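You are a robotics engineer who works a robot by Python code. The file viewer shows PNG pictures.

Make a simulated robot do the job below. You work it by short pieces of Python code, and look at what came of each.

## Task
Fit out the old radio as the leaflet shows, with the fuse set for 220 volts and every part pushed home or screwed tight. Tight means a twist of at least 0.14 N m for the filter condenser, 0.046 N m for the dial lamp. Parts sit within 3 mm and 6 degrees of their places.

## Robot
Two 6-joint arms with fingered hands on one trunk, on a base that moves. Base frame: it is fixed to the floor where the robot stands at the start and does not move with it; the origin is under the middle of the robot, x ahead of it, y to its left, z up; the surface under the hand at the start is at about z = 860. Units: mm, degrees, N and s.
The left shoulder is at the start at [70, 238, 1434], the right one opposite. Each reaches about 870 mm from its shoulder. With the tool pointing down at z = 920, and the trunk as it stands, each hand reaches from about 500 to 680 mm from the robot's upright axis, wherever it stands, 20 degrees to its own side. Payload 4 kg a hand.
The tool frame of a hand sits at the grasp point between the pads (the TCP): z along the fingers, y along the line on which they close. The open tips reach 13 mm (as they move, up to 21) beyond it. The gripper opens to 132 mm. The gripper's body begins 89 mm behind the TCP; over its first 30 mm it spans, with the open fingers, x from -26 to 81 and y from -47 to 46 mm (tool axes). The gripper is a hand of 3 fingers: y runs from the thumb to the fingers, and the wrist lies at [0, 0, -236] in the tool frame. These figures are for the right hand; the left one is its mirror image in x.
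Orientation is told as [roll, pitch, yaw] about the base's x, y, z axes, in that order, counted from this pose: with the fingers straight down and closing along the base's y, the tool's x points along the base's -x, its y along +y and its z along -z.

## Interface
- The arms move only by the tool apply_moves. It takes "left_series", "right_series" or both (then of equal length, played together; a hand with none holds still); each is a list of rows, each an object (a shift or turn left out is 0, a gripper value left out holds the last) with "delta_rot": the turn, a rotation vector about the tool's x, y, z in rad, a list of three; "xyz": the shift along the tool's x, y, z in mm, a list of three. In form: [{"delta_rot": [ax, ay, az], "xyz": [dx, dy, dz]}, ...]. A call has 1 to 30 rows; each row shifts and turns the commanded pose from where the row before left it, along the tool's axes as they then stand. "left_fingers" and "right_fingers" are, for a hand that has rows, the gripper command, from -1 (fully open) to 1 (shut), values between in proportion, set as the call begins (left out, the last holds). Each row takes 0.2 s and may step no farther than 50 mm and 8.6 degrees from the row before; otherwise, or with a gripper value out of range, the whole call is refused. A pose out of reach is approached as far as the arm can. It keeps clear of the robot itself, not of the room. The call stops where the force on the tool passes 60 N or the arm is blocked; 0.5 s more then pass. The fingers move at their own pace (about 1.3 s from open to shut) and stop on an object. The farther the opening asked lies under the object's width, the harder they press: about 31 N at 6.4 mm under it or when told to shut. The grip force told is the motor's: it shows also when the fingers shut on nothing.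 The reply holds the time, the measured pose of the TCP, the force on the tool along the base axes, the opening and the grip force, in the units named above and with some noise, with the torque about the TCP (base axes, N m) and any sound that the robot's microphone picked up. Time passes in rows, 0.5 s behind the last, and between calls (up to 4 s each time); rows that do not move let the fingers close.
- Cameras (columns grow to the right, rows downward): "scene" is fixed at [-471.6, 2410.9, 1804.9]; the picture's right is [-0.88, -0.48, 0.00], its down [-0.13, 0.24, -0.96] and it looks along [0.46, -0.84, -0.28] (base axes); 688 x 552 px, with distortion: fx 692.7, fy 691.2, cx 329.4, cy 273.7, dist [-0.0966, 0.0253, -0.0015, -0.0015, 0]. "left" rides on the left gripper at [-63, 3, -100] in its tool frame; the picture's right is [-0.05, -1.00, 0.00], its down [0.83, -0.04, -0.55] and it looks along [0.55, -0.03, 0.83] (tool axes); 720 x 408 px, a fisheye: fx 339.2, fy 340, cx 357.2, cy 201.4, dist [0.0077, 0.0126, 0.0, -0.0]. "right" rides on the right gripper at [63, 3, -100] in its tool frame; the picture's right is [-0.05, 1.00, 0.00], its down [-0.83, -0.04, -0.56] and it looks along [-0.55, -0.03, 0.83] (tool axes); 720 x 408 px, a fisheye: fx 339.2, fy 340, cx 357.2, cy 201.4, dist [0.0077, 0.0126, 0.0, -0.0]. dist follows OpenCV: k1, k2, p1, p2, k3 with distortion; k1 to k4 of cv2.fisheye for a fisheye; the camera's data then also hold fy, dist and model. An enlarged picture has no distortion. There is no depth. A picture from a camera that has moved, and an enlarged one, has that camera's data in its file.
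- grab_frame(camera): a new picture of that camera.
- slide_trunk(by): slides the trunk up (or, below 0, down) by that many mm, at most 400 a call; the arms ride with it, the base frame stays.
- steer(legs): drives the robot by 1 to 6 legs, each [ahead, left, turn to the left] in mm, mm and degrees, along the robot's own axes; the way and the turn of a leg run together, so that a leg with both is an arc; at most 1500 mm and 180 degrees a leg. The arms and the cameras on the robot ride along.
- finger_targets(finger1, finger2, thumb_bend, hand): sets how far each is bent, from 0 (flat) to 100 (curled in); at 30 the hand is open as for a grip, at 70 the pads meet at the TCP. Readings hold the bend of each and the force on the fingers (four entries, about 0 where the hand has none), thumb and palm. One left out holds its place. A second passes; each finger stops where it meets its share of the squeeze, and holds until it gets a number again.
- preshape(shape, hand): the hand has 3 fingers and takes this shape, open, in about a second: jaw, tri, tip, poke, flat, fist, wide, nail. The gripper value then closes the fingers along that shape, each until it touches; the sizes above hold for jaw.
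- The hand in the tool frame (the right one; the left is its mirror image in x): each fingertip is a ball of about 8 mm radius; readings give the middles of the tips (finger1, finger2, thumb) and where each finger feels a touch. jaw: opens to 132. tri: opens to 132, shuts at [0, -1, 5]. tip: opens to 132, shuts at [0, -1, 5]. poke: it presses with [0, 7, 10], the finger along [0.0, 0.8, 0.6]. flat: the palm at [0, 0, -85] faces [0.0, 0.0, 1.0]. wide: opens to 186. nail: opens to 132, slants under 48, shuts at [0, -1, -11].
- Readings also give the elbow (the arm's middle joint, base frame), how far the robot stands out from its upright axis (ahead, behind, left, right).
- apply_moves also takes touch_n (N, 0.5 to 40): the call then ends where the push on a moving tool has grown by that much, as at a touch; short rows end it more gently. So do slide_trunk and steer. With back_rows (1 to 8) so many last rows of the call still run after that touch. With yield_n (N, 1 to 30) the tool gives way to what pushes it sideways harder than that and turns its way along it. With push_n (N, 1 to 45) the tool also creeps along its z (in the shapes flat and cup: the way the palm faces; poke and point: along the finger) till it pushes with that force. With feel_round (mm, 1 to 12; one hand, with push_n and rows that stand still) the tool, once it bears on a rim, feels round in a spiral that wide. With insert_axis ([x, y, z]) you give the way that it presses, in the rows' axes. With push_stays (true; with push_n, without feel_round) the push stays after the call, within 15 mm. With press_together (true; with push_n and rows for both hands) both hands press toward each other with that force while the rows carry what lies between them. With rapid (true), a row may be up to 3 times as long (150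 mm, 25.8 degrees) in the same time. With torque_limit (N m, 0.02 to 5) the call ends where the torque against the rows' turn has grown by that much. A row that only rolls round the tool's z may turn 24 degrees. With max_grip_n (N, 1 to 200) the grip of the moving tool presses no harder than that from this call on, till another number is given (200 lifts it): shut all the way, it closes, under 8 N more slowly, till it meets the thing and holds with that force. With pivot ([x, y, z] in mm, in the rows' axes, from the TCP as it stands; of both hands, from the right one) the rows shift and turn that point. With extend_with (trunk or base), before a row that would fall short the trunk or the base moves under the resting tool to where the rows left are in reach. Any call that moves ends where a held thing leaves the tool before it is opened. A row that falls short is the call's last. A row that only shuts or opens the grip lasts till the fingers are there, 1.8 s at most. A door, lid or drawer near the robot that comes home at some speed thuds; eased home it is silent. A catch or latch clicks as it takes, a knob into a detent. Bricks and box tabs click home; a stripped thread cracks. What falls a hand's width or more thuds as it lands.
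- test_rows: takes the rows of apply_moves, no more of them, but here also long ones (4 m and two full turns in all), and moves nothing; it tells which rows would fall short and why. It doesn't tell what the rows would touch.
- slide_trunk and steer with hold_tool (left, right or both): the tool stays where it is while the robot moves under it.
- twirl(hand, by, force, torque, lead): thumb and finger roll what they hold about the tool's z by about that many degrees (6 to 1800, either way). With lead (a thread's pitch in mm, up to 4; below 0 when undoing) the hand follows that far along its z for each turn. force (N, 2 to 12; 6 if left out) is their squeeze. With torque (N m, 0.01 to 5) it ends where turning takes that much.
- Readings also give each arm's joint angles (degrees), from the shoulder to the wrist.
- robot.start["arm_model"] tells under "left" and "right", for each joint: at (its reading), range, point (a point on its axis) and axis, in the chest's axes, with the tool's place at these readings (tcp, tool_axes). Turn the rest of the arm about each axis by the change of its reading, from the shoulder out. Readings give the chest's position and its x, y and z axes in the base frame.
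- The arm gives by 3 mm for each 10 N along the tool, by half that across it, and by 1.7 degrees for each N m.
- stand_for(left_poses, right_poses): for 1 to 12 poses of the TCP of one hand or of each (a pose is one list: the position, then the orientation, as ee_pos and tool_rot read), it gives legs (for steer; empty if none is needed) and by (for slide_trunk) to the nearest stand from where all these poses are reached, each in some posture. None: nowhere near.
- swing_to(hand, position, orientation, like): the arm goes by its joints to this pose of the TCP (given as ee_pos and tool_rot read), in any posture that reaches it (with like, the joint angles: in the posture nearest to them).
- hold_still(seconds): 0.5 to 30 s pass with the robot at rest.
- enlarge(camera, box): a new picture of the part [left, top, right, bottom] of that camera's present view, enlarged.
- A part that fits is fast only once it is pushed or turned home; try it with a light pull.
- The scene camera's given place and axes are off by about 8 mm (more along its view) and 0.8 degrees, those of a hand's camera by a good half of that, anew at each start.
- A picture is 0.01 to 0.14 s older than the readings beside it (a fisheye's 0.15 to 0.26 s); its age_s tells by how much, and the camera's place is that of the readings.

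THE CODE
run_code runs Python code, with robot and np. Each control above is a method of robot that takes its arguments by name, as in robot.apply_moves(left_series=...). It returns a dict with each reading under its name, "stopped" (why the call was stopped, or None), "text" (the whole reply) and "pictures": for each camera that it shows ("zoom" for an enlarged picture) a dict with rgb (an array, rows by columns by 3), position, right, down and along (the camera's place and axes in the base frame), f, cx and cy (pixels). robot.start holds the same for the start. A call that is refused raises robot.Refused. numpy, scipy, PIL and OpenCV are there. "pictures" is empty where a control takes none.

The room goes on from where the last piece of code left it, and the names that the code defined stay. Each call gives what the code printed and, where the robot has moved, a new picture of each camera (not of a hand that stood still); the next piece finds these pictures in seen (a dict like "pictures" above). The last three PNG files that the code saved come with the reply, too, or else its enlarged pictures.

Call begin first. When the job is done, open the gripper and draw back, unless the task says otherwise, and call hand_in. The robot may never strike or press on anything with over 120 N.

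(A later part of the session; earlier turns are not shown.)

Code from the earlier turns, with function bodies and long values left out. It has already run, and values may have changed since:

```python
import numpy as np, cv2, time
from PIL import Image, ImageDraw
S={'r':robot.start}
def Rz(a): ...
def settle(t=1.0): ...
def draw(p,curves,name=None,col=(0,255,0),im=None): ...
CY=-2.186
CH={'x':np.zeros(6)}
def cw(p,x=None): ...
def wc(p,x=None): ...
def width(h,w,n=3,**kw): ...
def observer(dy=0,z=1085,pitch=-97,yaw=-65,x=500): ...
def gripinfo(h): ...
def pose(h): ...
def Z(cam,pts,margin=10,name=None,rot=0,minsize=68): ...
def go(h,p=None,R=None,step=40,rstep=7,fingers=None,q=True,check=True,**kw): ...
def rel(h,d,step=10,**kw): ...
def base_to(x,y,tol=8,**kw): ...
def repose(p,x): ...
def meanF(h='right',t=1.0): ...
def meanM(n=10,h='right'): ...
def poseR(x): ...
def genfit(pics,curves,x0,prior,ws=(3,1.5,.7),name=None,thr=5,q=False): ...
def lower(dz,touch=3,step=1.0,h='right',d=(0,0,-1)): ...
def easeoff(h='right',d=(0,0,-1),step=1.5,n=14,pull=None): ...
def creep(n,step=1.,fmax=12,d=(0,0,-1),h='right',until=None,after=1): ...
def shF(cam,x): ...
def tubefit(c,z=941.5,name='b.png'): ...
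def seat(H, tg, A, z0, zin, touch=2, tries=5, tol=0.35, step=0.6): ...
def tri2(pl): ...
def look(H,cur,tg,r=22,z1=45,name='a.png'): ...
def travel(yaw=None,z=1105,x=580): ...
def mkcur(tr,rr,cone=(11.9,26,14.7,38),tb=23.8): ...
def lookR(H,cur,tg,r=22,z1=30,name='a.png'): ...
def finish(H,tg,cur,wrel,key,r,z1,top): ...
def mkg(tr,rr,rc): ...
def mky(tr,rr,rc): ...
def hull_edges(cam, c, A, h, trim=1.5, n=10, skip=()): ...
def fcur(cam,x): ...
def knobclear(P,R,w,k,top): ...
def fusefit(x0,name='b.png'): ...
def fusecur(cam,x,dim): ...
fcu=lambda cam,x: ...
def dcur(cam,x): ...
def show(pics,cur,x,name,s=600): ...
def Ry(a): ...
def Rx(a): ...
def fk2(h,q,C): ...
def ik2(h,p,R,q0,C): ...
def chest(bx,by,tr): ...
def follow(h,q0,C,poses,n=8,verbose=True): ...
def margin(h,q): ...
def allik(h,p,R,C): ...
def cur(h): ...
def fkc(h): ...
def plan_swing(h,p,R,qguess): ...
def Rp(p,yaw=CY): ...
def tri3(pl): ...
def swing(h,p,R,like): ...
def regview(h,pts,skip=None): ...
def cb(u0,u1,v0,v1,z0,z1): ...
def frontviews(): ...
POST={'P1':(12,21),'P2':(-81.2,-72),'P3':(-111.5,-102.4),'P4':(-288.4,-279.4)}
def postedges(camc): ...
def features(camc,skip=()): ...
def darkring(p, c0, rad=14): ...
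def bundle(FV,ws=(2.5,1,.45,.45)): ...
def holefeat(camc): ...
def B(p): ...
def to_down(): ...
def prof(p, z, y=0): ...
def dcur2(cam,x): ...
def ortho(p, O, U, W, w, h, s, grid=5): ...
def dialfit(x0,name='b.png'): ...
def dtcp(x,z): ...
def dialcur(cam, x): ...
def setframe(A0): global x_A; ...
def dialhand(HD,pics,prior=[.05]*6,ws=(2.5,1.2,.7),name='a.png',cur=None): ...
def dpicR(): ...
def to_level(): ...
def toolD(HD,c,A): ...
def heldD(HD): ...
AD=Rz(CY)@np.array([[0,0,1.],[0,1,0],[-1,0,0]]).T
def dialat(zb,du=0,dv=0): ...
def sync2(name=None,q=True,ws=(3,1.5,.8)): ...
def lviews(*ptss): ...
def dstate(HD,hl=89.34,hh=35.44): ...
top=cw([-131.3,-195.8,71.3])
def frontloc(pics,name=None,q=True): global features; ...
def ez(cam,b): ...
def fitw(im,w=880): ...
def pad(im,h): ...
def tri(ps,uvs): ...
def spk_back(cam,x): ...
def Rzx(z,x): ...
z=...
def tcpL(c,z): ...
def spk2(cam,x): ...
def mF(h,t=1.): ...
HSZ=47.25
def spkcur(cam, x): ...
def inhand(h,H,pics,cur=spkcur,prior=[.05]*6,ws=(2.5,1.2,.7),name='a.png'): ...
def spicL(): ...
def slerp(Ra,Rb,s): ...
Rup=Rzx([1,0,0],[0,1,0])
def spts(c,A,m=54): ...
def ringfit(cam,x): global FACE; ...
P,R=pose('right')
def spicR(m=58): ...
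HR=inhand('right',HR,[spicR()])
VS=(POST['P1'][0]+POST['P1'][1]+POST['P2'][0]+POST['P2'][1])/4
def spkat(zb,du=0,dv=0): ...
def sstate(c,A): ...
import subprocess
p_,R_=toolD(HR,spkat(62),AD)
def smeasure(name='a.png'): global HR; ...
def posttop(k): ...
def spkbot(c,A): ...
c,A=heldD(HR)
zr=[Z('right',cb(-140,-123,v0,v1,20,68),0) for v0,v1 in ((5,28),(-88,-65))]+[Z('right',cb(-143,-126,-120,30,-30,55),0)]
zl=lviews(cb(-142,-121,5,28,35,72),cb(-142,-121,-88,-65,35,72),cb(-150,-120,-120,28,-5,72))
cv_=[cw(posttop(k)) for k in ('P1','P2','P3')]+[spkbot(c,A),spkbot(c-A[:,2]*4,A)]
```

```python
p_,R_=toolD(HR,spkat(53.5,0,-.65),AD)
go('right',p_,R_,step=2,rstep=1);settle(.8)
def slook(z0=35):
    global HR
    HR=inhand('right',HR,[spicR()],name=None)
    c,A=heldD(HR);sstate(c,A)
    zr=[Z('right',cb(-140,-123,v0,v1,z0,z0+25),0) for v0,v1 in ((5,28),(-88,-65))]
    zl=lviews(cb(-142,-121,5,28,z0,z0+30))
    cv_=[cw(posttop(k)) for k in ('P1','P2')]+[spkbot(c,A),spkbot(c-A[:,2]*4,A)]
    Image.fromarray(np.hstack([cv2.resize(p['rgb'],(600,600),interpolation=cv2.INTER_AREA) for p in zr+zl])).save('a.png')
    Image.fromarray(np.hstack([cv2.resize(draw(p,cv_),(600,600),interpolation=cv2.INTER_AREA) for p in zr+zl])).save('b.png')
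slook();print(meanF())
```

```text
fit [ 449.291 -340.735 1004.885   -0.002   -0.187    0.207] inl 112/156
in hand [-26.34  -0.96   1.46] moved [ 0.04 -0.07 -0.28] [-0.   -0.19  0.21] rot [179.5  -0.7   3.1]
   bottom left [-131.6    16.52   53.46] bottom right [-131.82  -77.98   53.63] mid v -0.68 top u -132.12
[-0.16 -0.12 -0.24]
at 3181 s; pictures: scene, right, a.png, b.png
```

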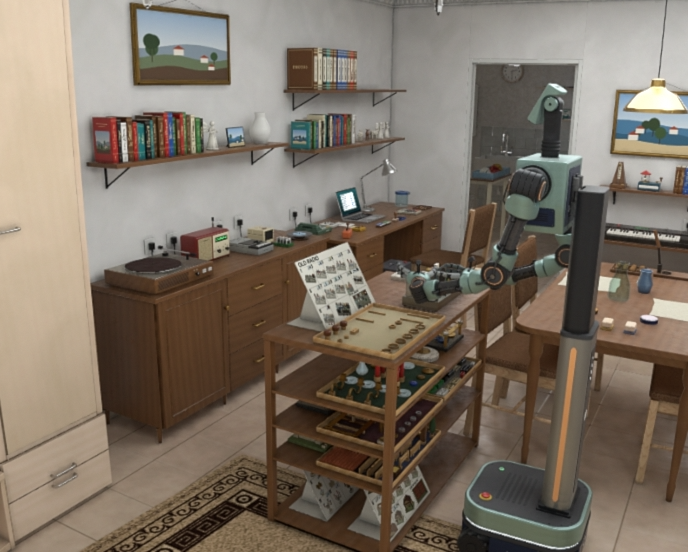

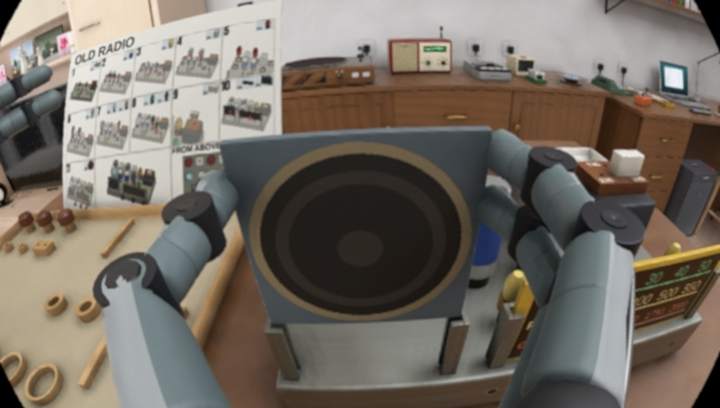

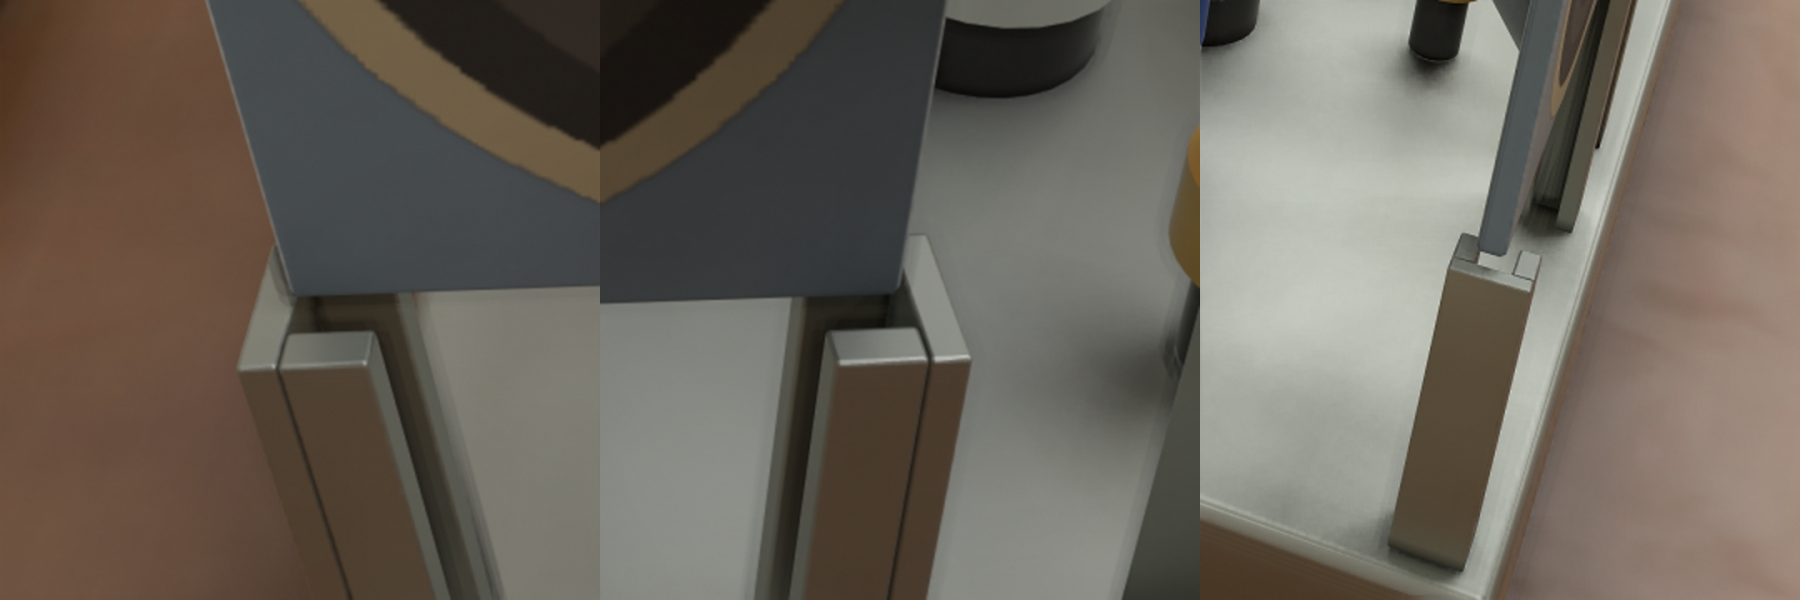

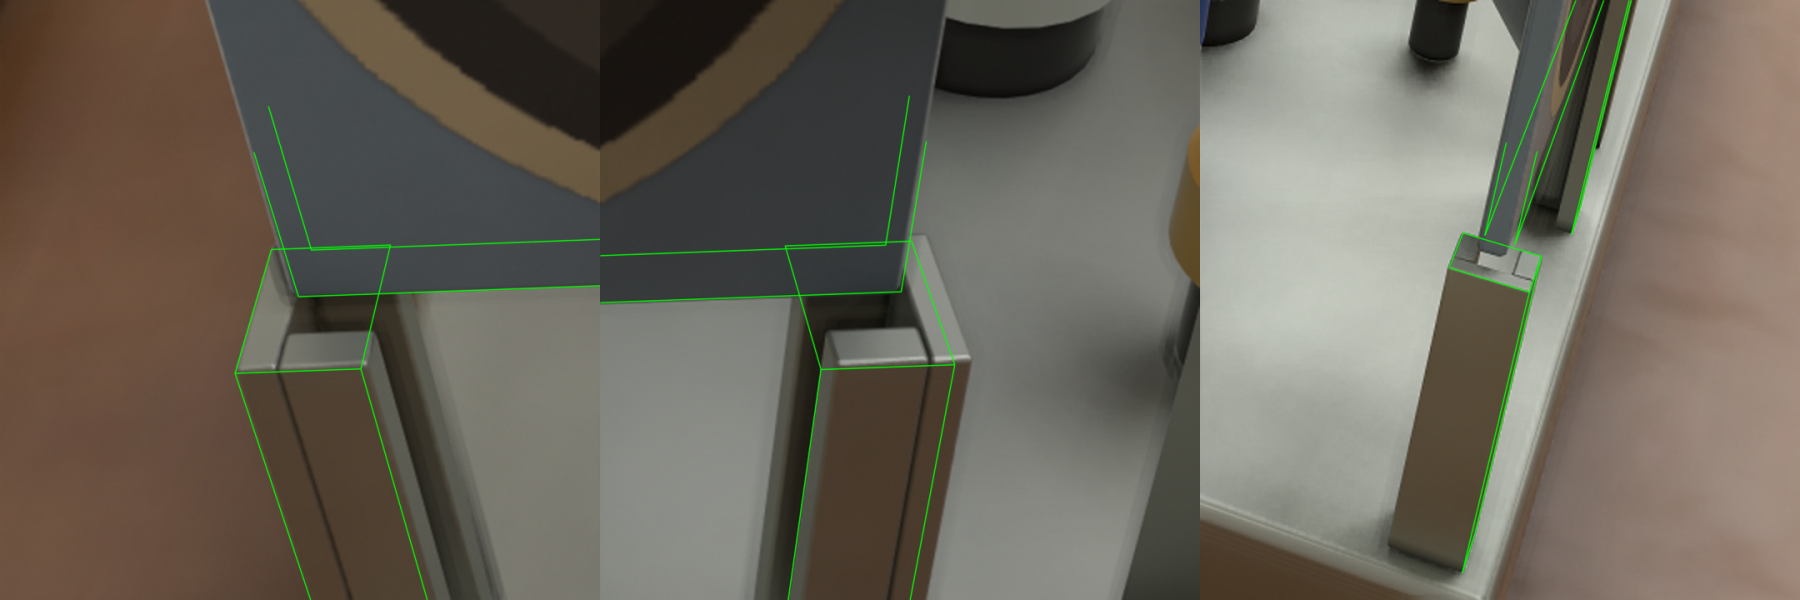

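```python
rel('right',[-.4,-.35,0],check=False);settle(.5)
lower(10,touch=2.5,step=.7);settle(.5);print(meanF(),meanM(4)[0])
slook()
```

```text
moved [  0.1   0.1 -10. ] F [0.5, -0.6, 0.4] stop 
[-0.17 -0.2  -0.14] [ 0.015  0.043 -0.017]
fit [ 449.131 -340.729  994.721    0.083    0.181    0.107] inl 115/155
in hand [-26.38  -0.95   1.36] moved [-0.04  0.01 -0.1 ] [0.08 0.18 0.11] rot [179.6  -0.8   3.4]
   bottom left [-131.77   16.49   43.27] bottom right [-132.06  -78.01   43.48] mid v -0.71 top u -132.23
at 3189 s; pictures: scene, right, a.png, b.png
```

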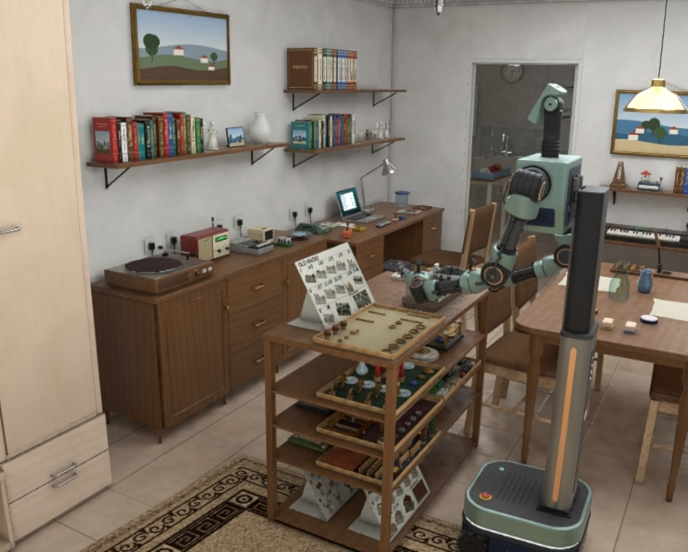

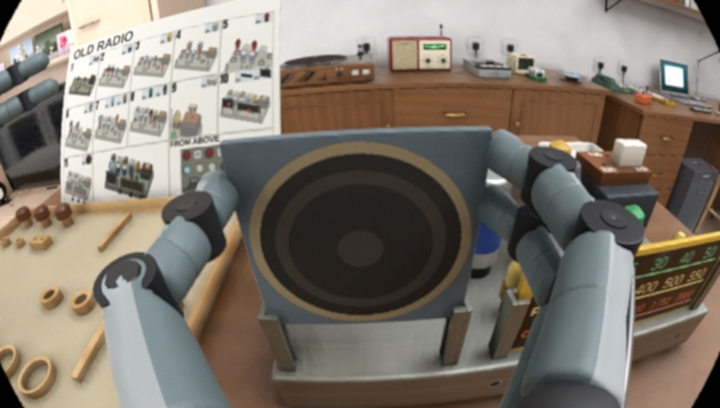

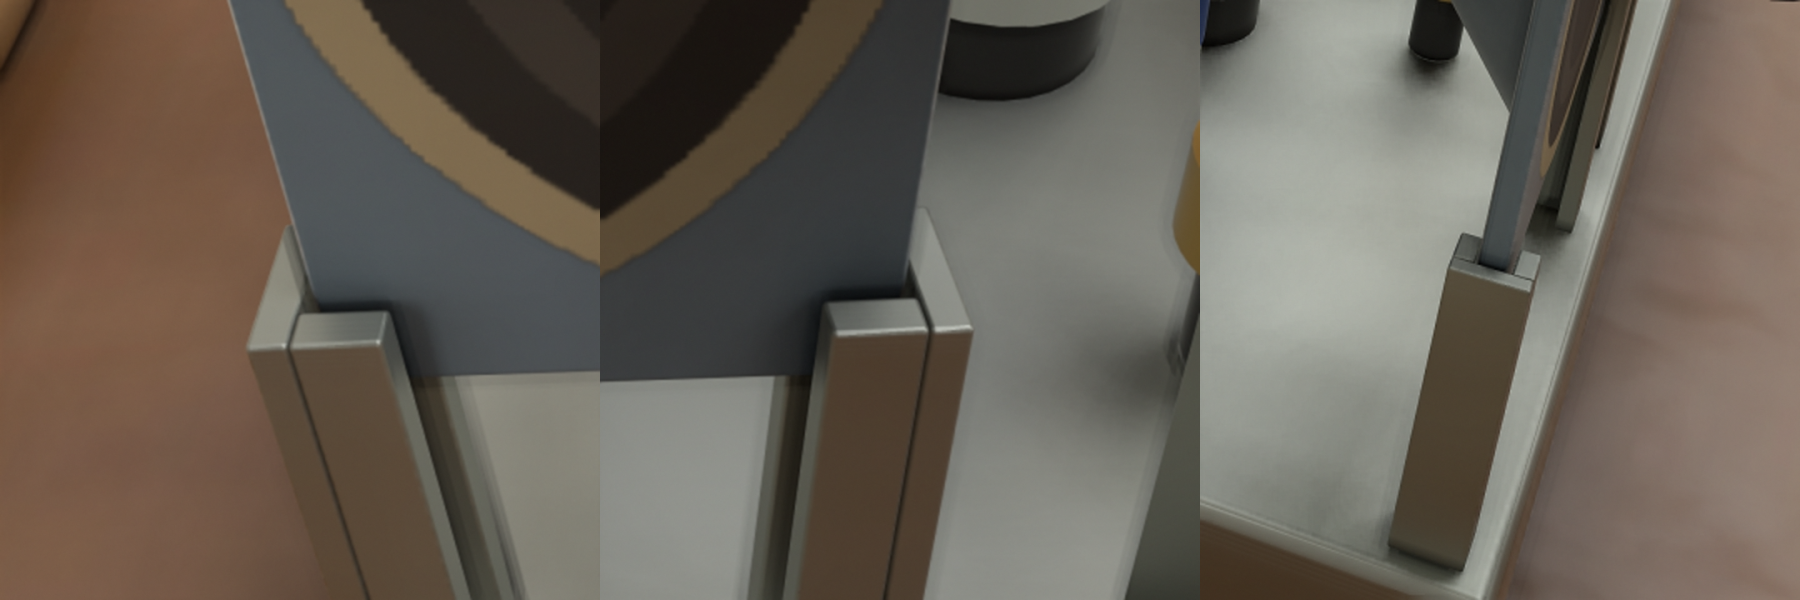

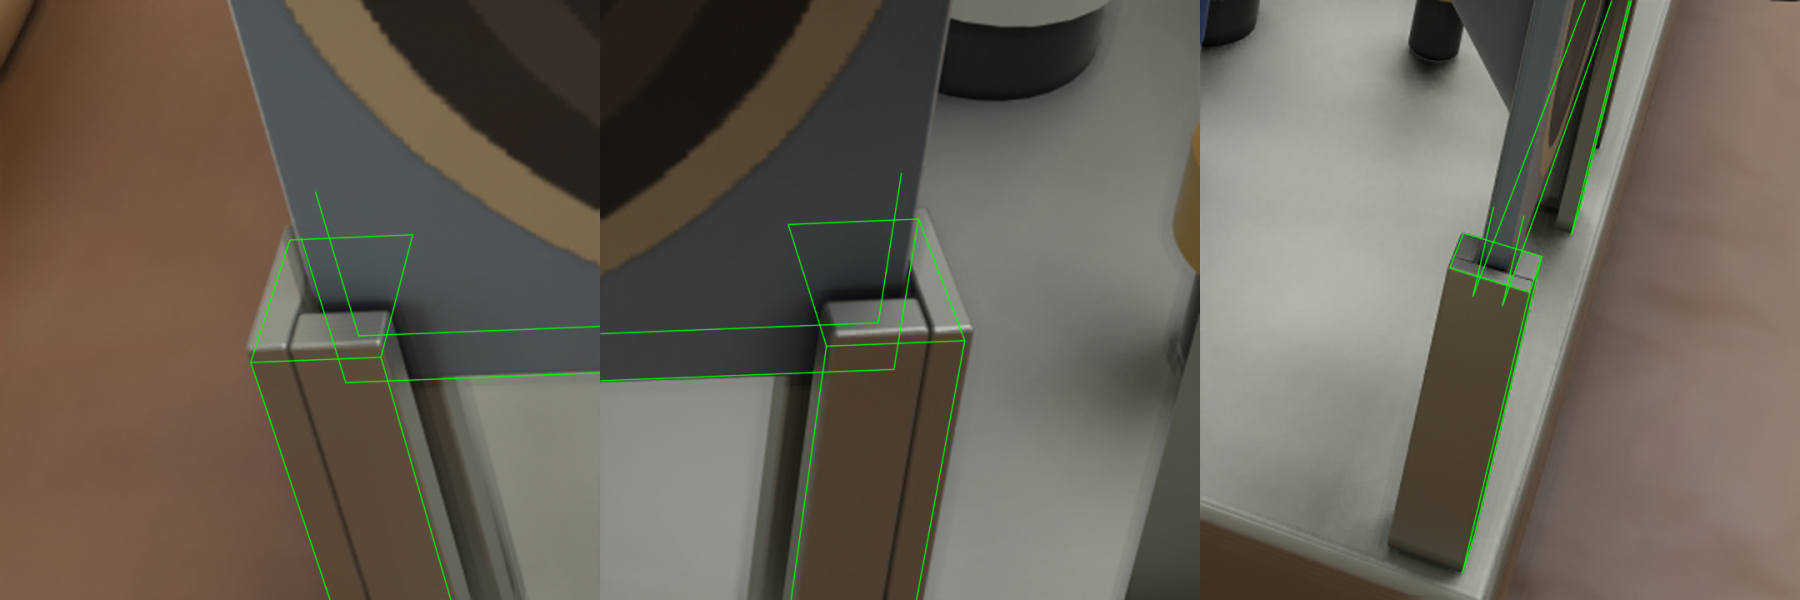

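```python
for i in range(7):
    r=lower(8,touch=3,step=.8);settle(.4);F=meanF();print(F,'zb %.1f'%(wc(heldD(HR)[0])[2]-HSZ))
    if F[2]>2: break
    if np.hypot(F[0],F[1])>1: rel('right',np.r_[np.clip(F[:2]*.3,-.8,.8),0],check=False)
slook(0)
z=lviews(cb(-170,-75,-100,28,-5,110))[0];Image.fromarray(z['rgb']).save('b.png')
```

```text
moved [ 0.1  0.  -8.2] F [-0.1, -0.2, 0.4] stop 
Traceback (most recent call last):
  File "code261", line 2, in <module>
    r=lower(8,touch=3,step=.8);settle(.4);F=meanF();print(F,'zb %.1f'%(wc(heldD(HR)[0])[2]-HSZ))
                               ~~~~~~^^^^
  File "code25", line 2, in settle
    def settle(t=1.0): return upd(robot.hold_still(seconds=t))
                                  ~~~~~~~~~~~~~~~~^^^^^^^^^^^
Refused: 0.4 is not a number from 0.5 to 30
at 3192 s; pictures: scene, right
```

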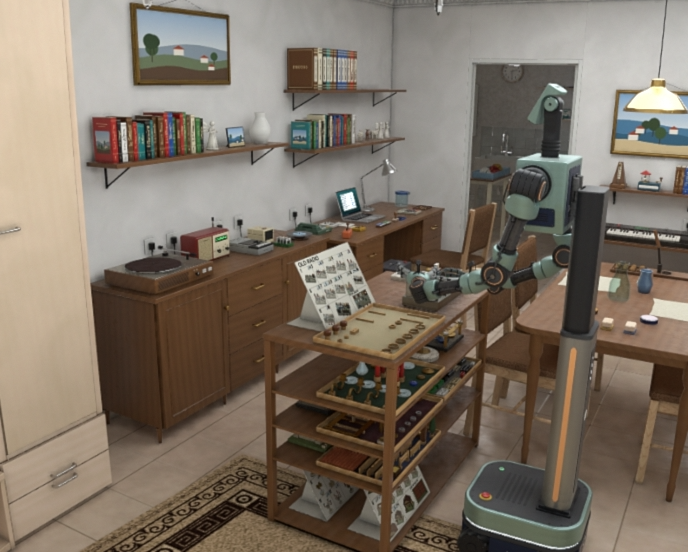

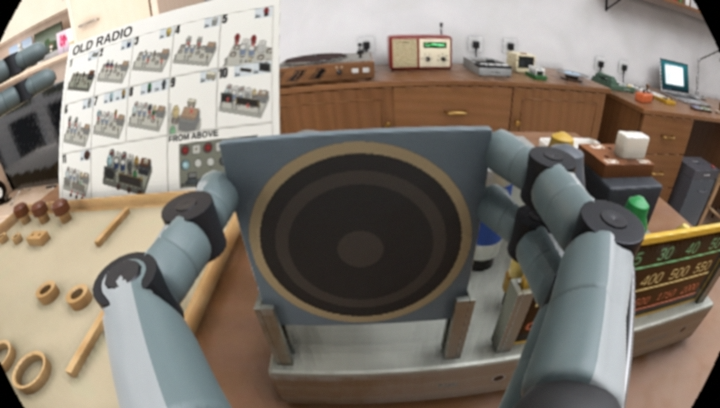

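```python
for i in range(7):
    r=lower(8,touch=3,step=.8);settle(.5);F=meanF();print(F,'zb %.1f'%(wc(heldD(HR)[0])[2]-HSZ))
    if F[2]>2: break
    if np.hypot(F[0],F[1])>1: rel('right',np.r_[np.clip(F[:2]*.3,-.8,.8),0],check=False)
slook(0)
z=lviews(cb(-170,-75,-100,28,-5,110))[0];Image.fromarray(z['rgb']).save('b.png')
```

```text
moved [ 0.1  0.  -8.1] F [-0.5, -2.1, -0.3] stop 
[-0.2  -1.88  0.07] zb 27.0
moved [ 0.1  0.2 -8. ] F [-0.9, -0.8, -0.2] stop 
[-0.56 -0.23  0.08] zb 18.8
moved [ 0.1 -0.  -8. ] F [-1.1, 0.3, -0.6] stop 
[-1.26 -0.19 -0.05] zb 10.8
moved [ 0.1  0.  -8. ] F [-0.9, 0.1, 0.0] stop 
[-0.89 -0.52  0.12] zb 2.9
moved [ 1.1  1.2 -0.2] F [-1.4, 1.9, -0.2] stop stopped in row 5 (right hand): the force on the tool changed
[-2.22  2.07  0.55] zb 2.7
moved [ 0.6 -0.3 -0. ] F [-2.1, 0.7, 0.7] stop stopped in row 3 (right hand): the force on the tool changed
[-0.53 -0.19 -0.13] zb 2.7
moved [-0.5  0.1 -0. ] F [0.3, 0.1, -0.2] stop stopped in row 4 (right hand): the force on the tool changed
[0.22 0.22 0.67] zb 2.6
fit [ 449.372 -339.595  954.125    0.011    0.892   -0.698] inl 97/119
in hand [-26.22  -0.81   0.88] moved [ 0.16  0.14 -0.48] [ 0.01  0.89 -0.7 ] rot [179.6   0.3   4.8]
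   bottom left [-132.51   18.04    3.05] bottom right [-132.32  -76.46    2.46] mid v 0.84 top u -131.34
at 3218 s; pictures: scene, right, a.png, b.png
```

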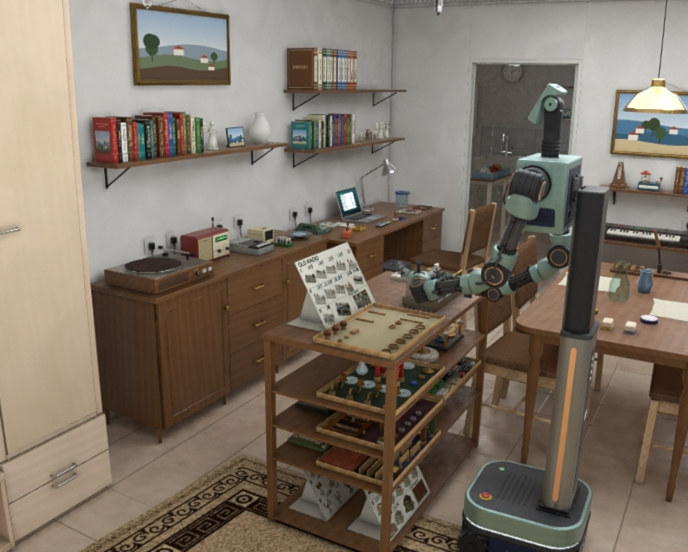

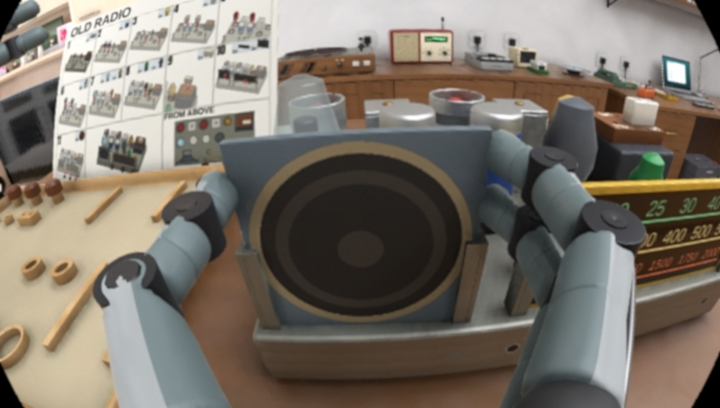

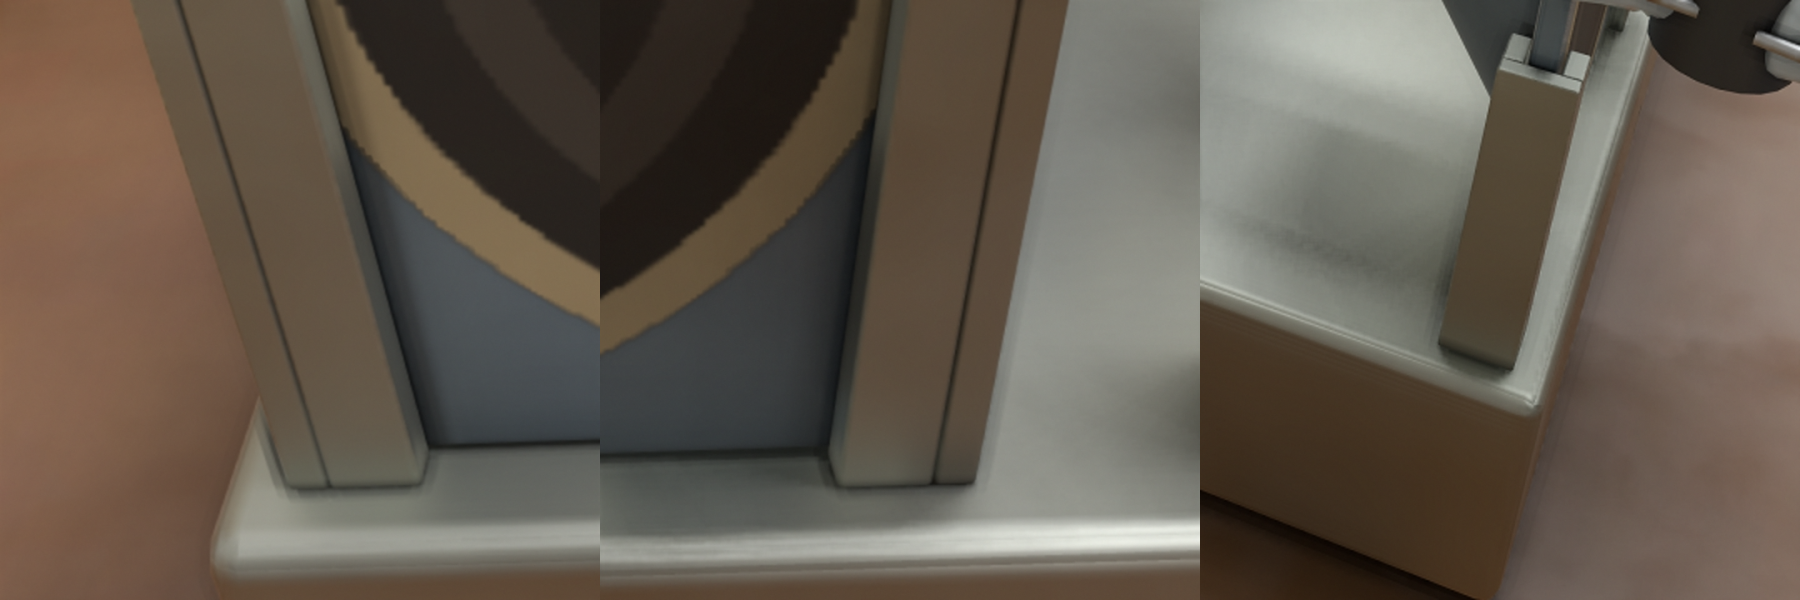

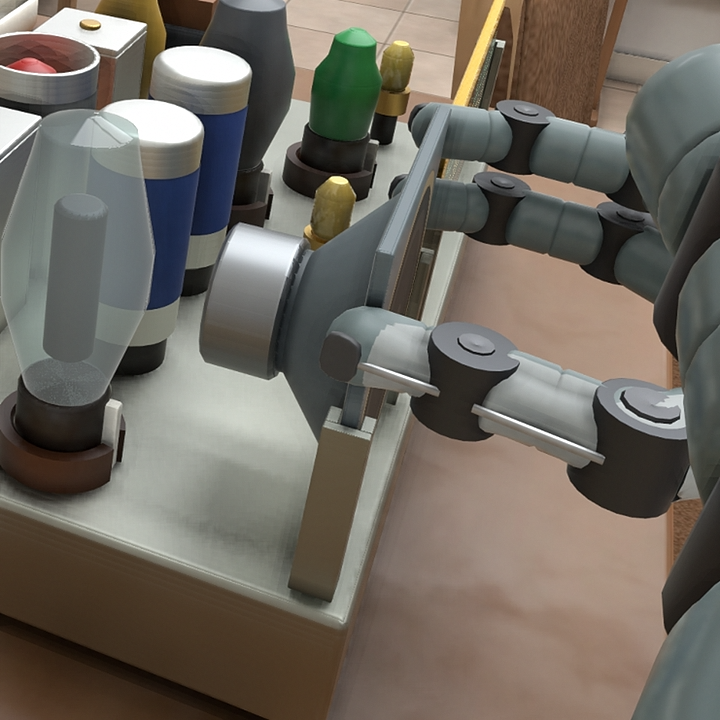

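```python
creep(12,1.,fmax=12,until='snap')
gripinfo('right');slook(0)
```

```text
0 [-0.2 -0.7  2.7] z 979.9 w 86.5
1 [-0.5 -1.2  5. ] z 978.5 w 86.5
2 [-0.7 -1.3  5.4] z 978.5 w 86.5
3 [-0.6 -0.9  6.8] z 978.2 w 86.5
4 [ 0.  -0.4  8.2] z 978.1 w 86.5
5 [-0.8  0.9  9.3] z 979.4 w 86.0
6 [-0.8 -0.1 11. ] z 979.1 w 86.3
7 [-1.2 -1.4 10.4] z 977.6 w 86.1
8 [-0.3 -0.8 10.3] z 977.0 w 86.0
9 [ 0.6  0.5 10.9] z 976.1 w 85.9
10 [ 1.3 -0.2  9.3] z 973.7 w 85.6
11 [ 2.8 -0.4  8.6] z 972.2 w 85.6
w 85.6 g 22.2 ff [10.4, 10.6, 0.0, 0.0, 20.4, 0.0] tips [[12.5, 51.7, 4.7], [-11.8, 51.4, 5.2], [0.3, -53.5, 3.6]]
fit [ 454.227 -335.488  946.626   -4.427    0.02     0.649] inl 35/55
in hand [-25.76  -3.35   2.52] moved [ 0.46 -2.54  1.64] [-4.43  0.02  0.65] rot [175.2  -0.9   4.7]
   bottom left [-124.24   21.68   -4.86] bottom right [-130.34  -72.62   -4.6 ] mid v 4.58 top u -127.09
at 3233 s; pictures: scene, right, a.png, b.png
```

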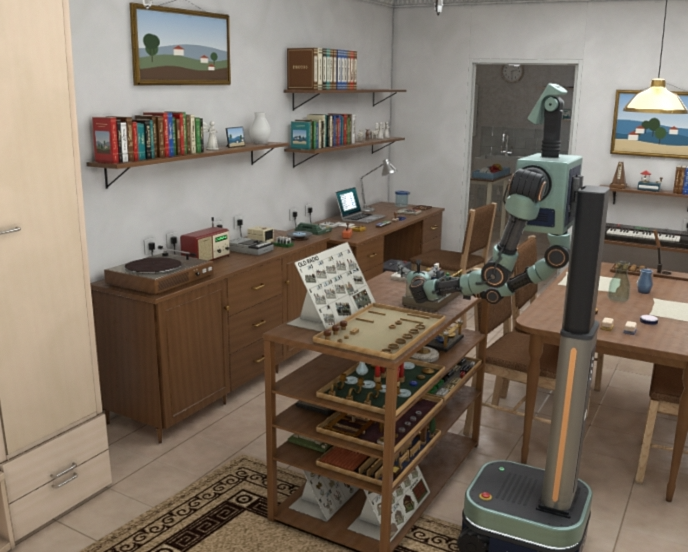

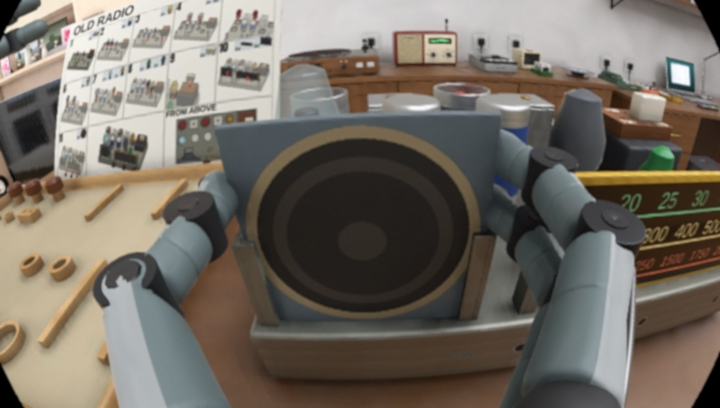

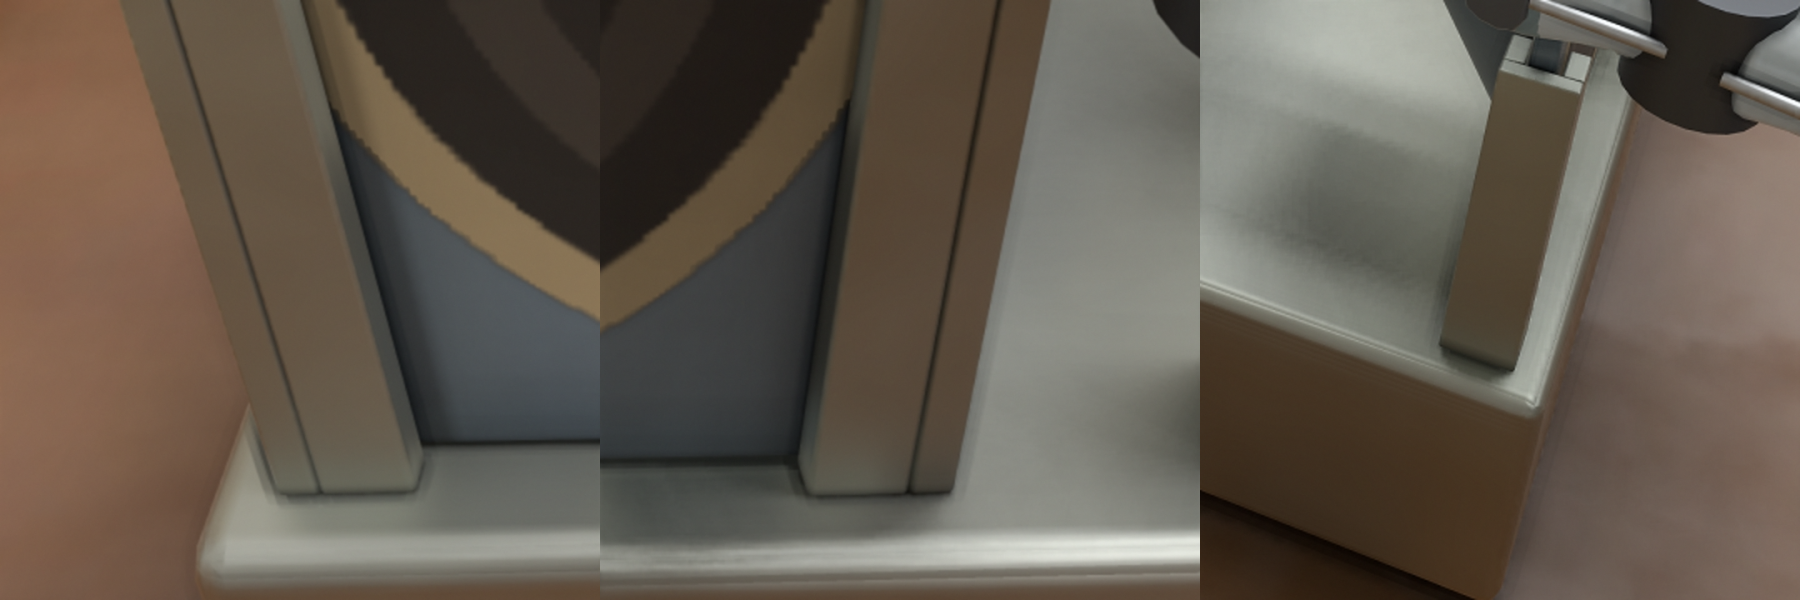

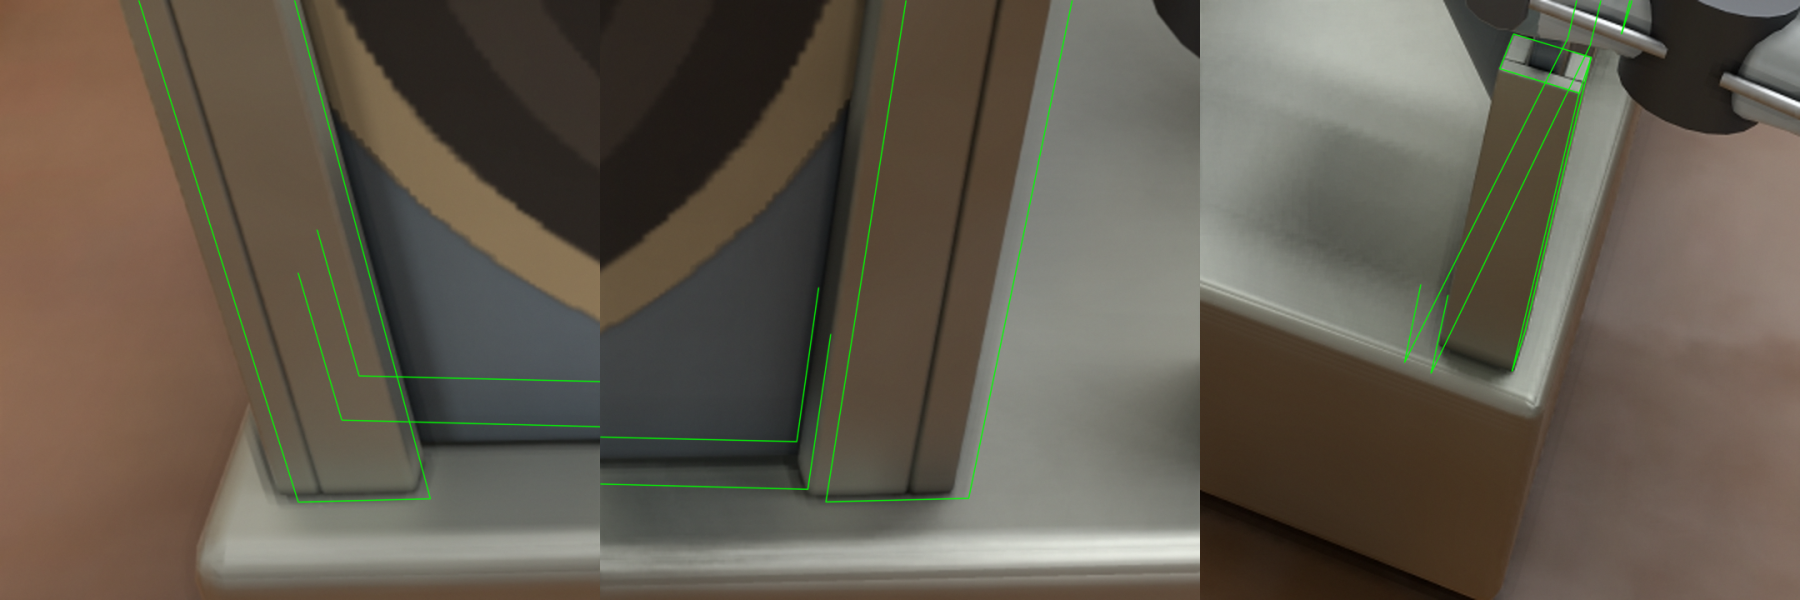

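```python
easeoff()
width('right',103,5);settle(.5);print(meanF());gripinfo('right')
rel('right',[0,0,4],step=2,check=False)
r=lower(30,touch=2.5,step=1.5,d=(-1,0.038,0));settle(.5);print(meanF())
rel('right',[-25,1,10],step=8);settle(.7)
def spkworld(name='a.png',z=0):
    pr=Z('right',spts(spkat(z),AD,60),2);pl=lviews(cb(-150,-85,-80,20,0,100))[0]
    out=[]
    for pics in ([pr],[pl]):
        setframe(AD);xx=genfit(pics,spkcur,np.r_[spkat(z),0,0,0],[.05]*6 if pics[0] is pr else [.05,1,.05,.3,.3,.3],ws=(3,1.5,.7),thr=3);sstate(xx[:3],x_A(xx))
        out.append(draw(pics[0],[P for P,Po in spkcur(pics[0]['position'],xx)]+[cw(posttop(k)) for k in ('P1','P2')]))
    Image.fromarray(np.hstack(out)).save(name)
spkworld()
```

```text
eased 5 [6.6 0.5 0.1]
[-0.15 -0.24  0.01]
w 101.3 g 0.1 ff [0.0, 0.0, 0.1, 0.0, 0.0, 0.0] tips [[11.7, 59.8, 5.1], [-11.4, 60.4, 5.0], [0.5, -60.5, 3.4]]
moved [-30.3   1.    0.4] F [-0.2, 0.0, 0.2] stop 
[ 0.27 -0.14 -0.2 ]
fit [ 447.854 -340.149  953.253   -0.263    0.887   -0.502] inl 91/122
   bottom left [-133.88   17.54    2.29] bottom right [-134.32  -76.96    1.47] mid v 0.34 top u -132.64
fit [ 449.677 -340.139  952.63     0.181    1.226    0.383] inl 66/104
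   bottom left [-132.72   16.9     0.94] bottom right [-132.41  -77.6     1.56] mid v -0.30 top u -130.54
at 3252 s; pictures: scene, right, a.png
```

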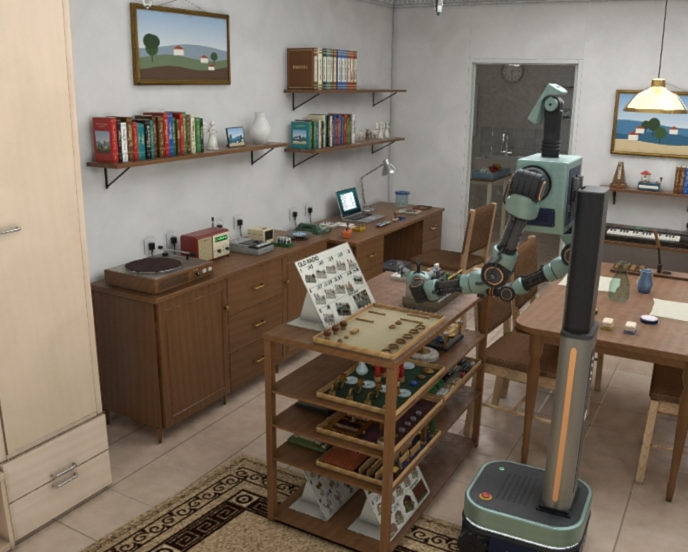

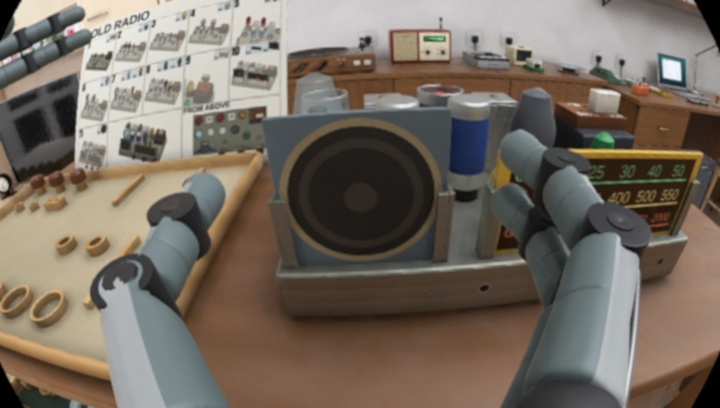

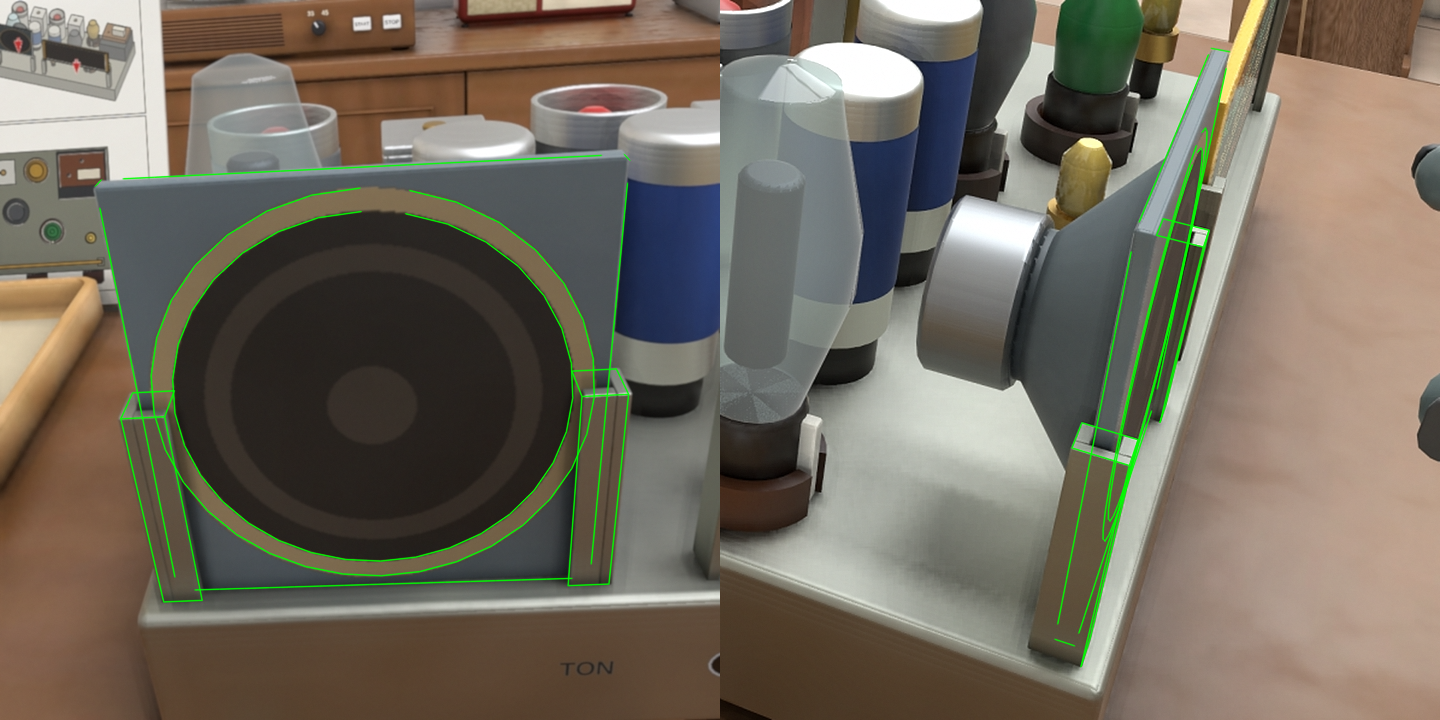

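```python
width('right',66,4);settle(.5);ft=np.array(S['r']['right_fingertips']);tipf=np.array([0,ft[:2,1].mean(),4.8])
R15=Rz(CY)@Ry(14)@Rup
topS=cw([-130.9,VS,94.8+.5])
pT=topS+np.array([0,0,8+8])-R15@tipf;print(pT,wc(pT+R15@ft[2]))
qR,_=cur('right');ChR=fkc('right');P0,R0_=pose('right')
way=[(P0+[0,0,8],slerp(R0_,Rz(CY)@Rup,.5)),(P0+[0,0,15],Rz(CY)@Rup),(pT+[-35,1,0],R15),(pT,R15),(pT-[0,0,12],R15)]
follow('right',qR,ChR,way)
```

```text
[ 437.917 -339.704  977.41 ] [-151.55   -30.65    31.371]
q [-25.   3.   0.  85.   6.  31.  44.] err 0.0 minwrist 31 elbow [ -42. -240. 1178.]
q [-26.   3.   0.  88.   7.  29.  -3.] err 0.0 minwrist 29 elbow [ -49. -238. 1180.]
q [-26.   3.   0.  94.  19.   8. -14.] err 0.0 minwrist 8 elbow [ -48. -240. 1180.]
q [-21.   3.   0.  91.  22.   6. -17.] err 0.0 minwrist 6 elbow [ -18. -240. 1170.]
q [-20.   3.   0.  87.  16.   8. -11.] err 0.0 minwrist 6 elbow [ -13. -239. 1169.]
at 3255 s; pictures: scene, right
```

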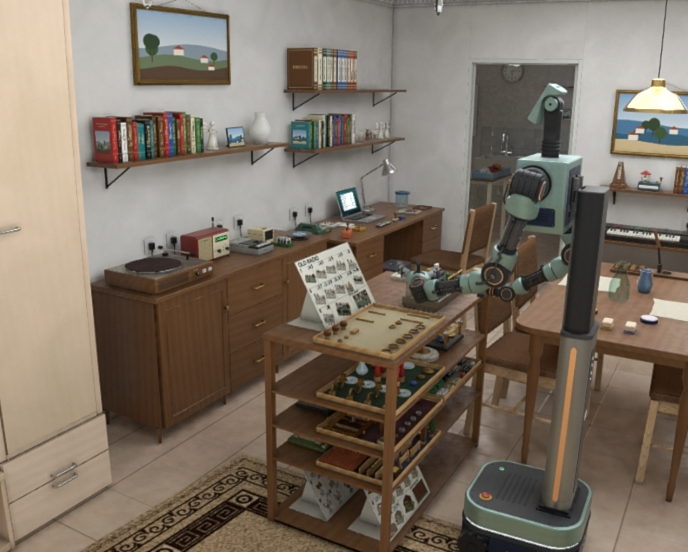

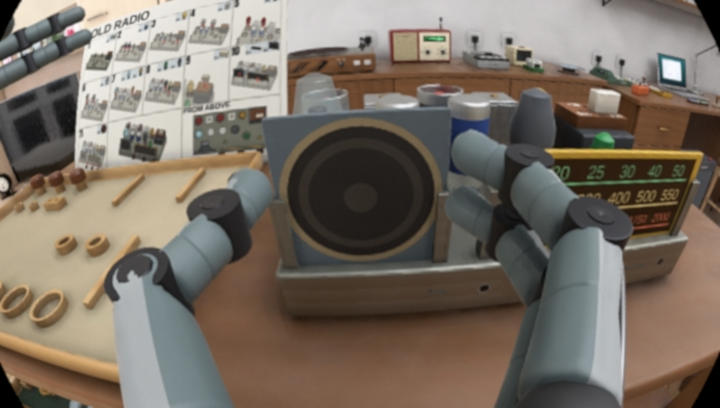

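```python
rel('right',[-10,0,15])
base_to(-58,0)
qR,_=cur('right');ChR=fkc('right');P0,R0_=pose('right')
P1=np.array([385,-340,990.])
way=[(P1,slerp(R0_,Rz(CY)@Rup,.5)),(P1,Rz(CY)@Rup),(pT+[-35,1,0],R15),(pT,R15),(pT-[0,0,12],R15)]
follow('right',qR,ChR,way)
for p_,R_ in way[:3]: go('right',p_,R_,step=10,rstep=5)
observer(dy=-150,x=545);settle(.6)
go('right',pT+[-14,.5,0],R15,step=6);settle(.6)
z=lviews(cb(-175,-105,-80,20,0,125))[0];P,R=pose('right');ft=np.array(S['r']['right_fingertips'])
Image.fromarray(draw(z,[np.array([P+R@t-[0,0,8],P+R@t+[0,0,8]]) for t in ft]+[cw(posttop('P1'))])).save('b.png')
```

```text
base [-64.2, 4.1, -0.1]
q [-25.  12.   0.  81.  11.  35.  48.] err 0.0 minwrist 34 elbow [ -39. -289. 1185.]
q [-26.  12.   0.  82.  13.  33.   0.] err 0.0 minwrist 33 elbow [ -42. -287. 1186.]
q [-26.  14.   0.  92.  28.  10. -12.] err 0.0 minwrist 10 elbow [ -44. -297. 1189.]
q [-21.  13.   0.  88.  25.   8. -10.] err 0.0 minwrist 8 elbow [ -15. -294. 1179.]
q [-20.  13.   0.  85.  18.  10.  -4.] err 0.0 minwrist 8 elbow [ -10. -291. 1177.]
Traceback (most recent call last):
  File "code266", line 8, in <module>
    observer(dy=-150,x=545);settle(.6)
    ~~~~~~~~^^^^^^^^^^^^^^^
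  File "code37", line 2, in observer
    def observer(dy=0,z=1085,pitch=-97,yaw=-65,x=500): return go('left',[x+basex(),basey()+20+dy,z],[0,pitch,yaw],q=True)
                                                              ~~^^^^^^^^^^^^^^^^^^^^^^^^^^^^^^^^^^^^^^^^^^^^^^^^^^^^^^^^^
  File "code45", line 48, in go
    if check: chk(h,rows if len(rows)<=30 else mkrows(p0,Ra,p,Rb,n=30))
              ~~~^^^^^^^^^^^^^^^^^^^^^^^^^^^^^^^^^^^^^^^^^^^^^^^^^^^^^^
  File "code20", line 8, in chk
    if not t.startswith('every row'): raise RuntimeError(t)
                                      ^^^^^^^^^^^^^^^^^^^^^
RuntimeError: left hand would fall short: row 1, 2 (row 1: the arm would meet the robot's body; short by 23.0 mm and 0.0 degrees; the last pose is in reach with the trunk moved by -750.0 mm; with extend_with the robot looks for a place from which the rows are in reach)
left fingertips at the last pose, as now bent (base frame): [[551.0, -98.0, 1098.0], [552.0, -101.0, 1074.0], [416.0, -161.0, 1086.0]]
at 3266 s; pictures: scene, right, left
```

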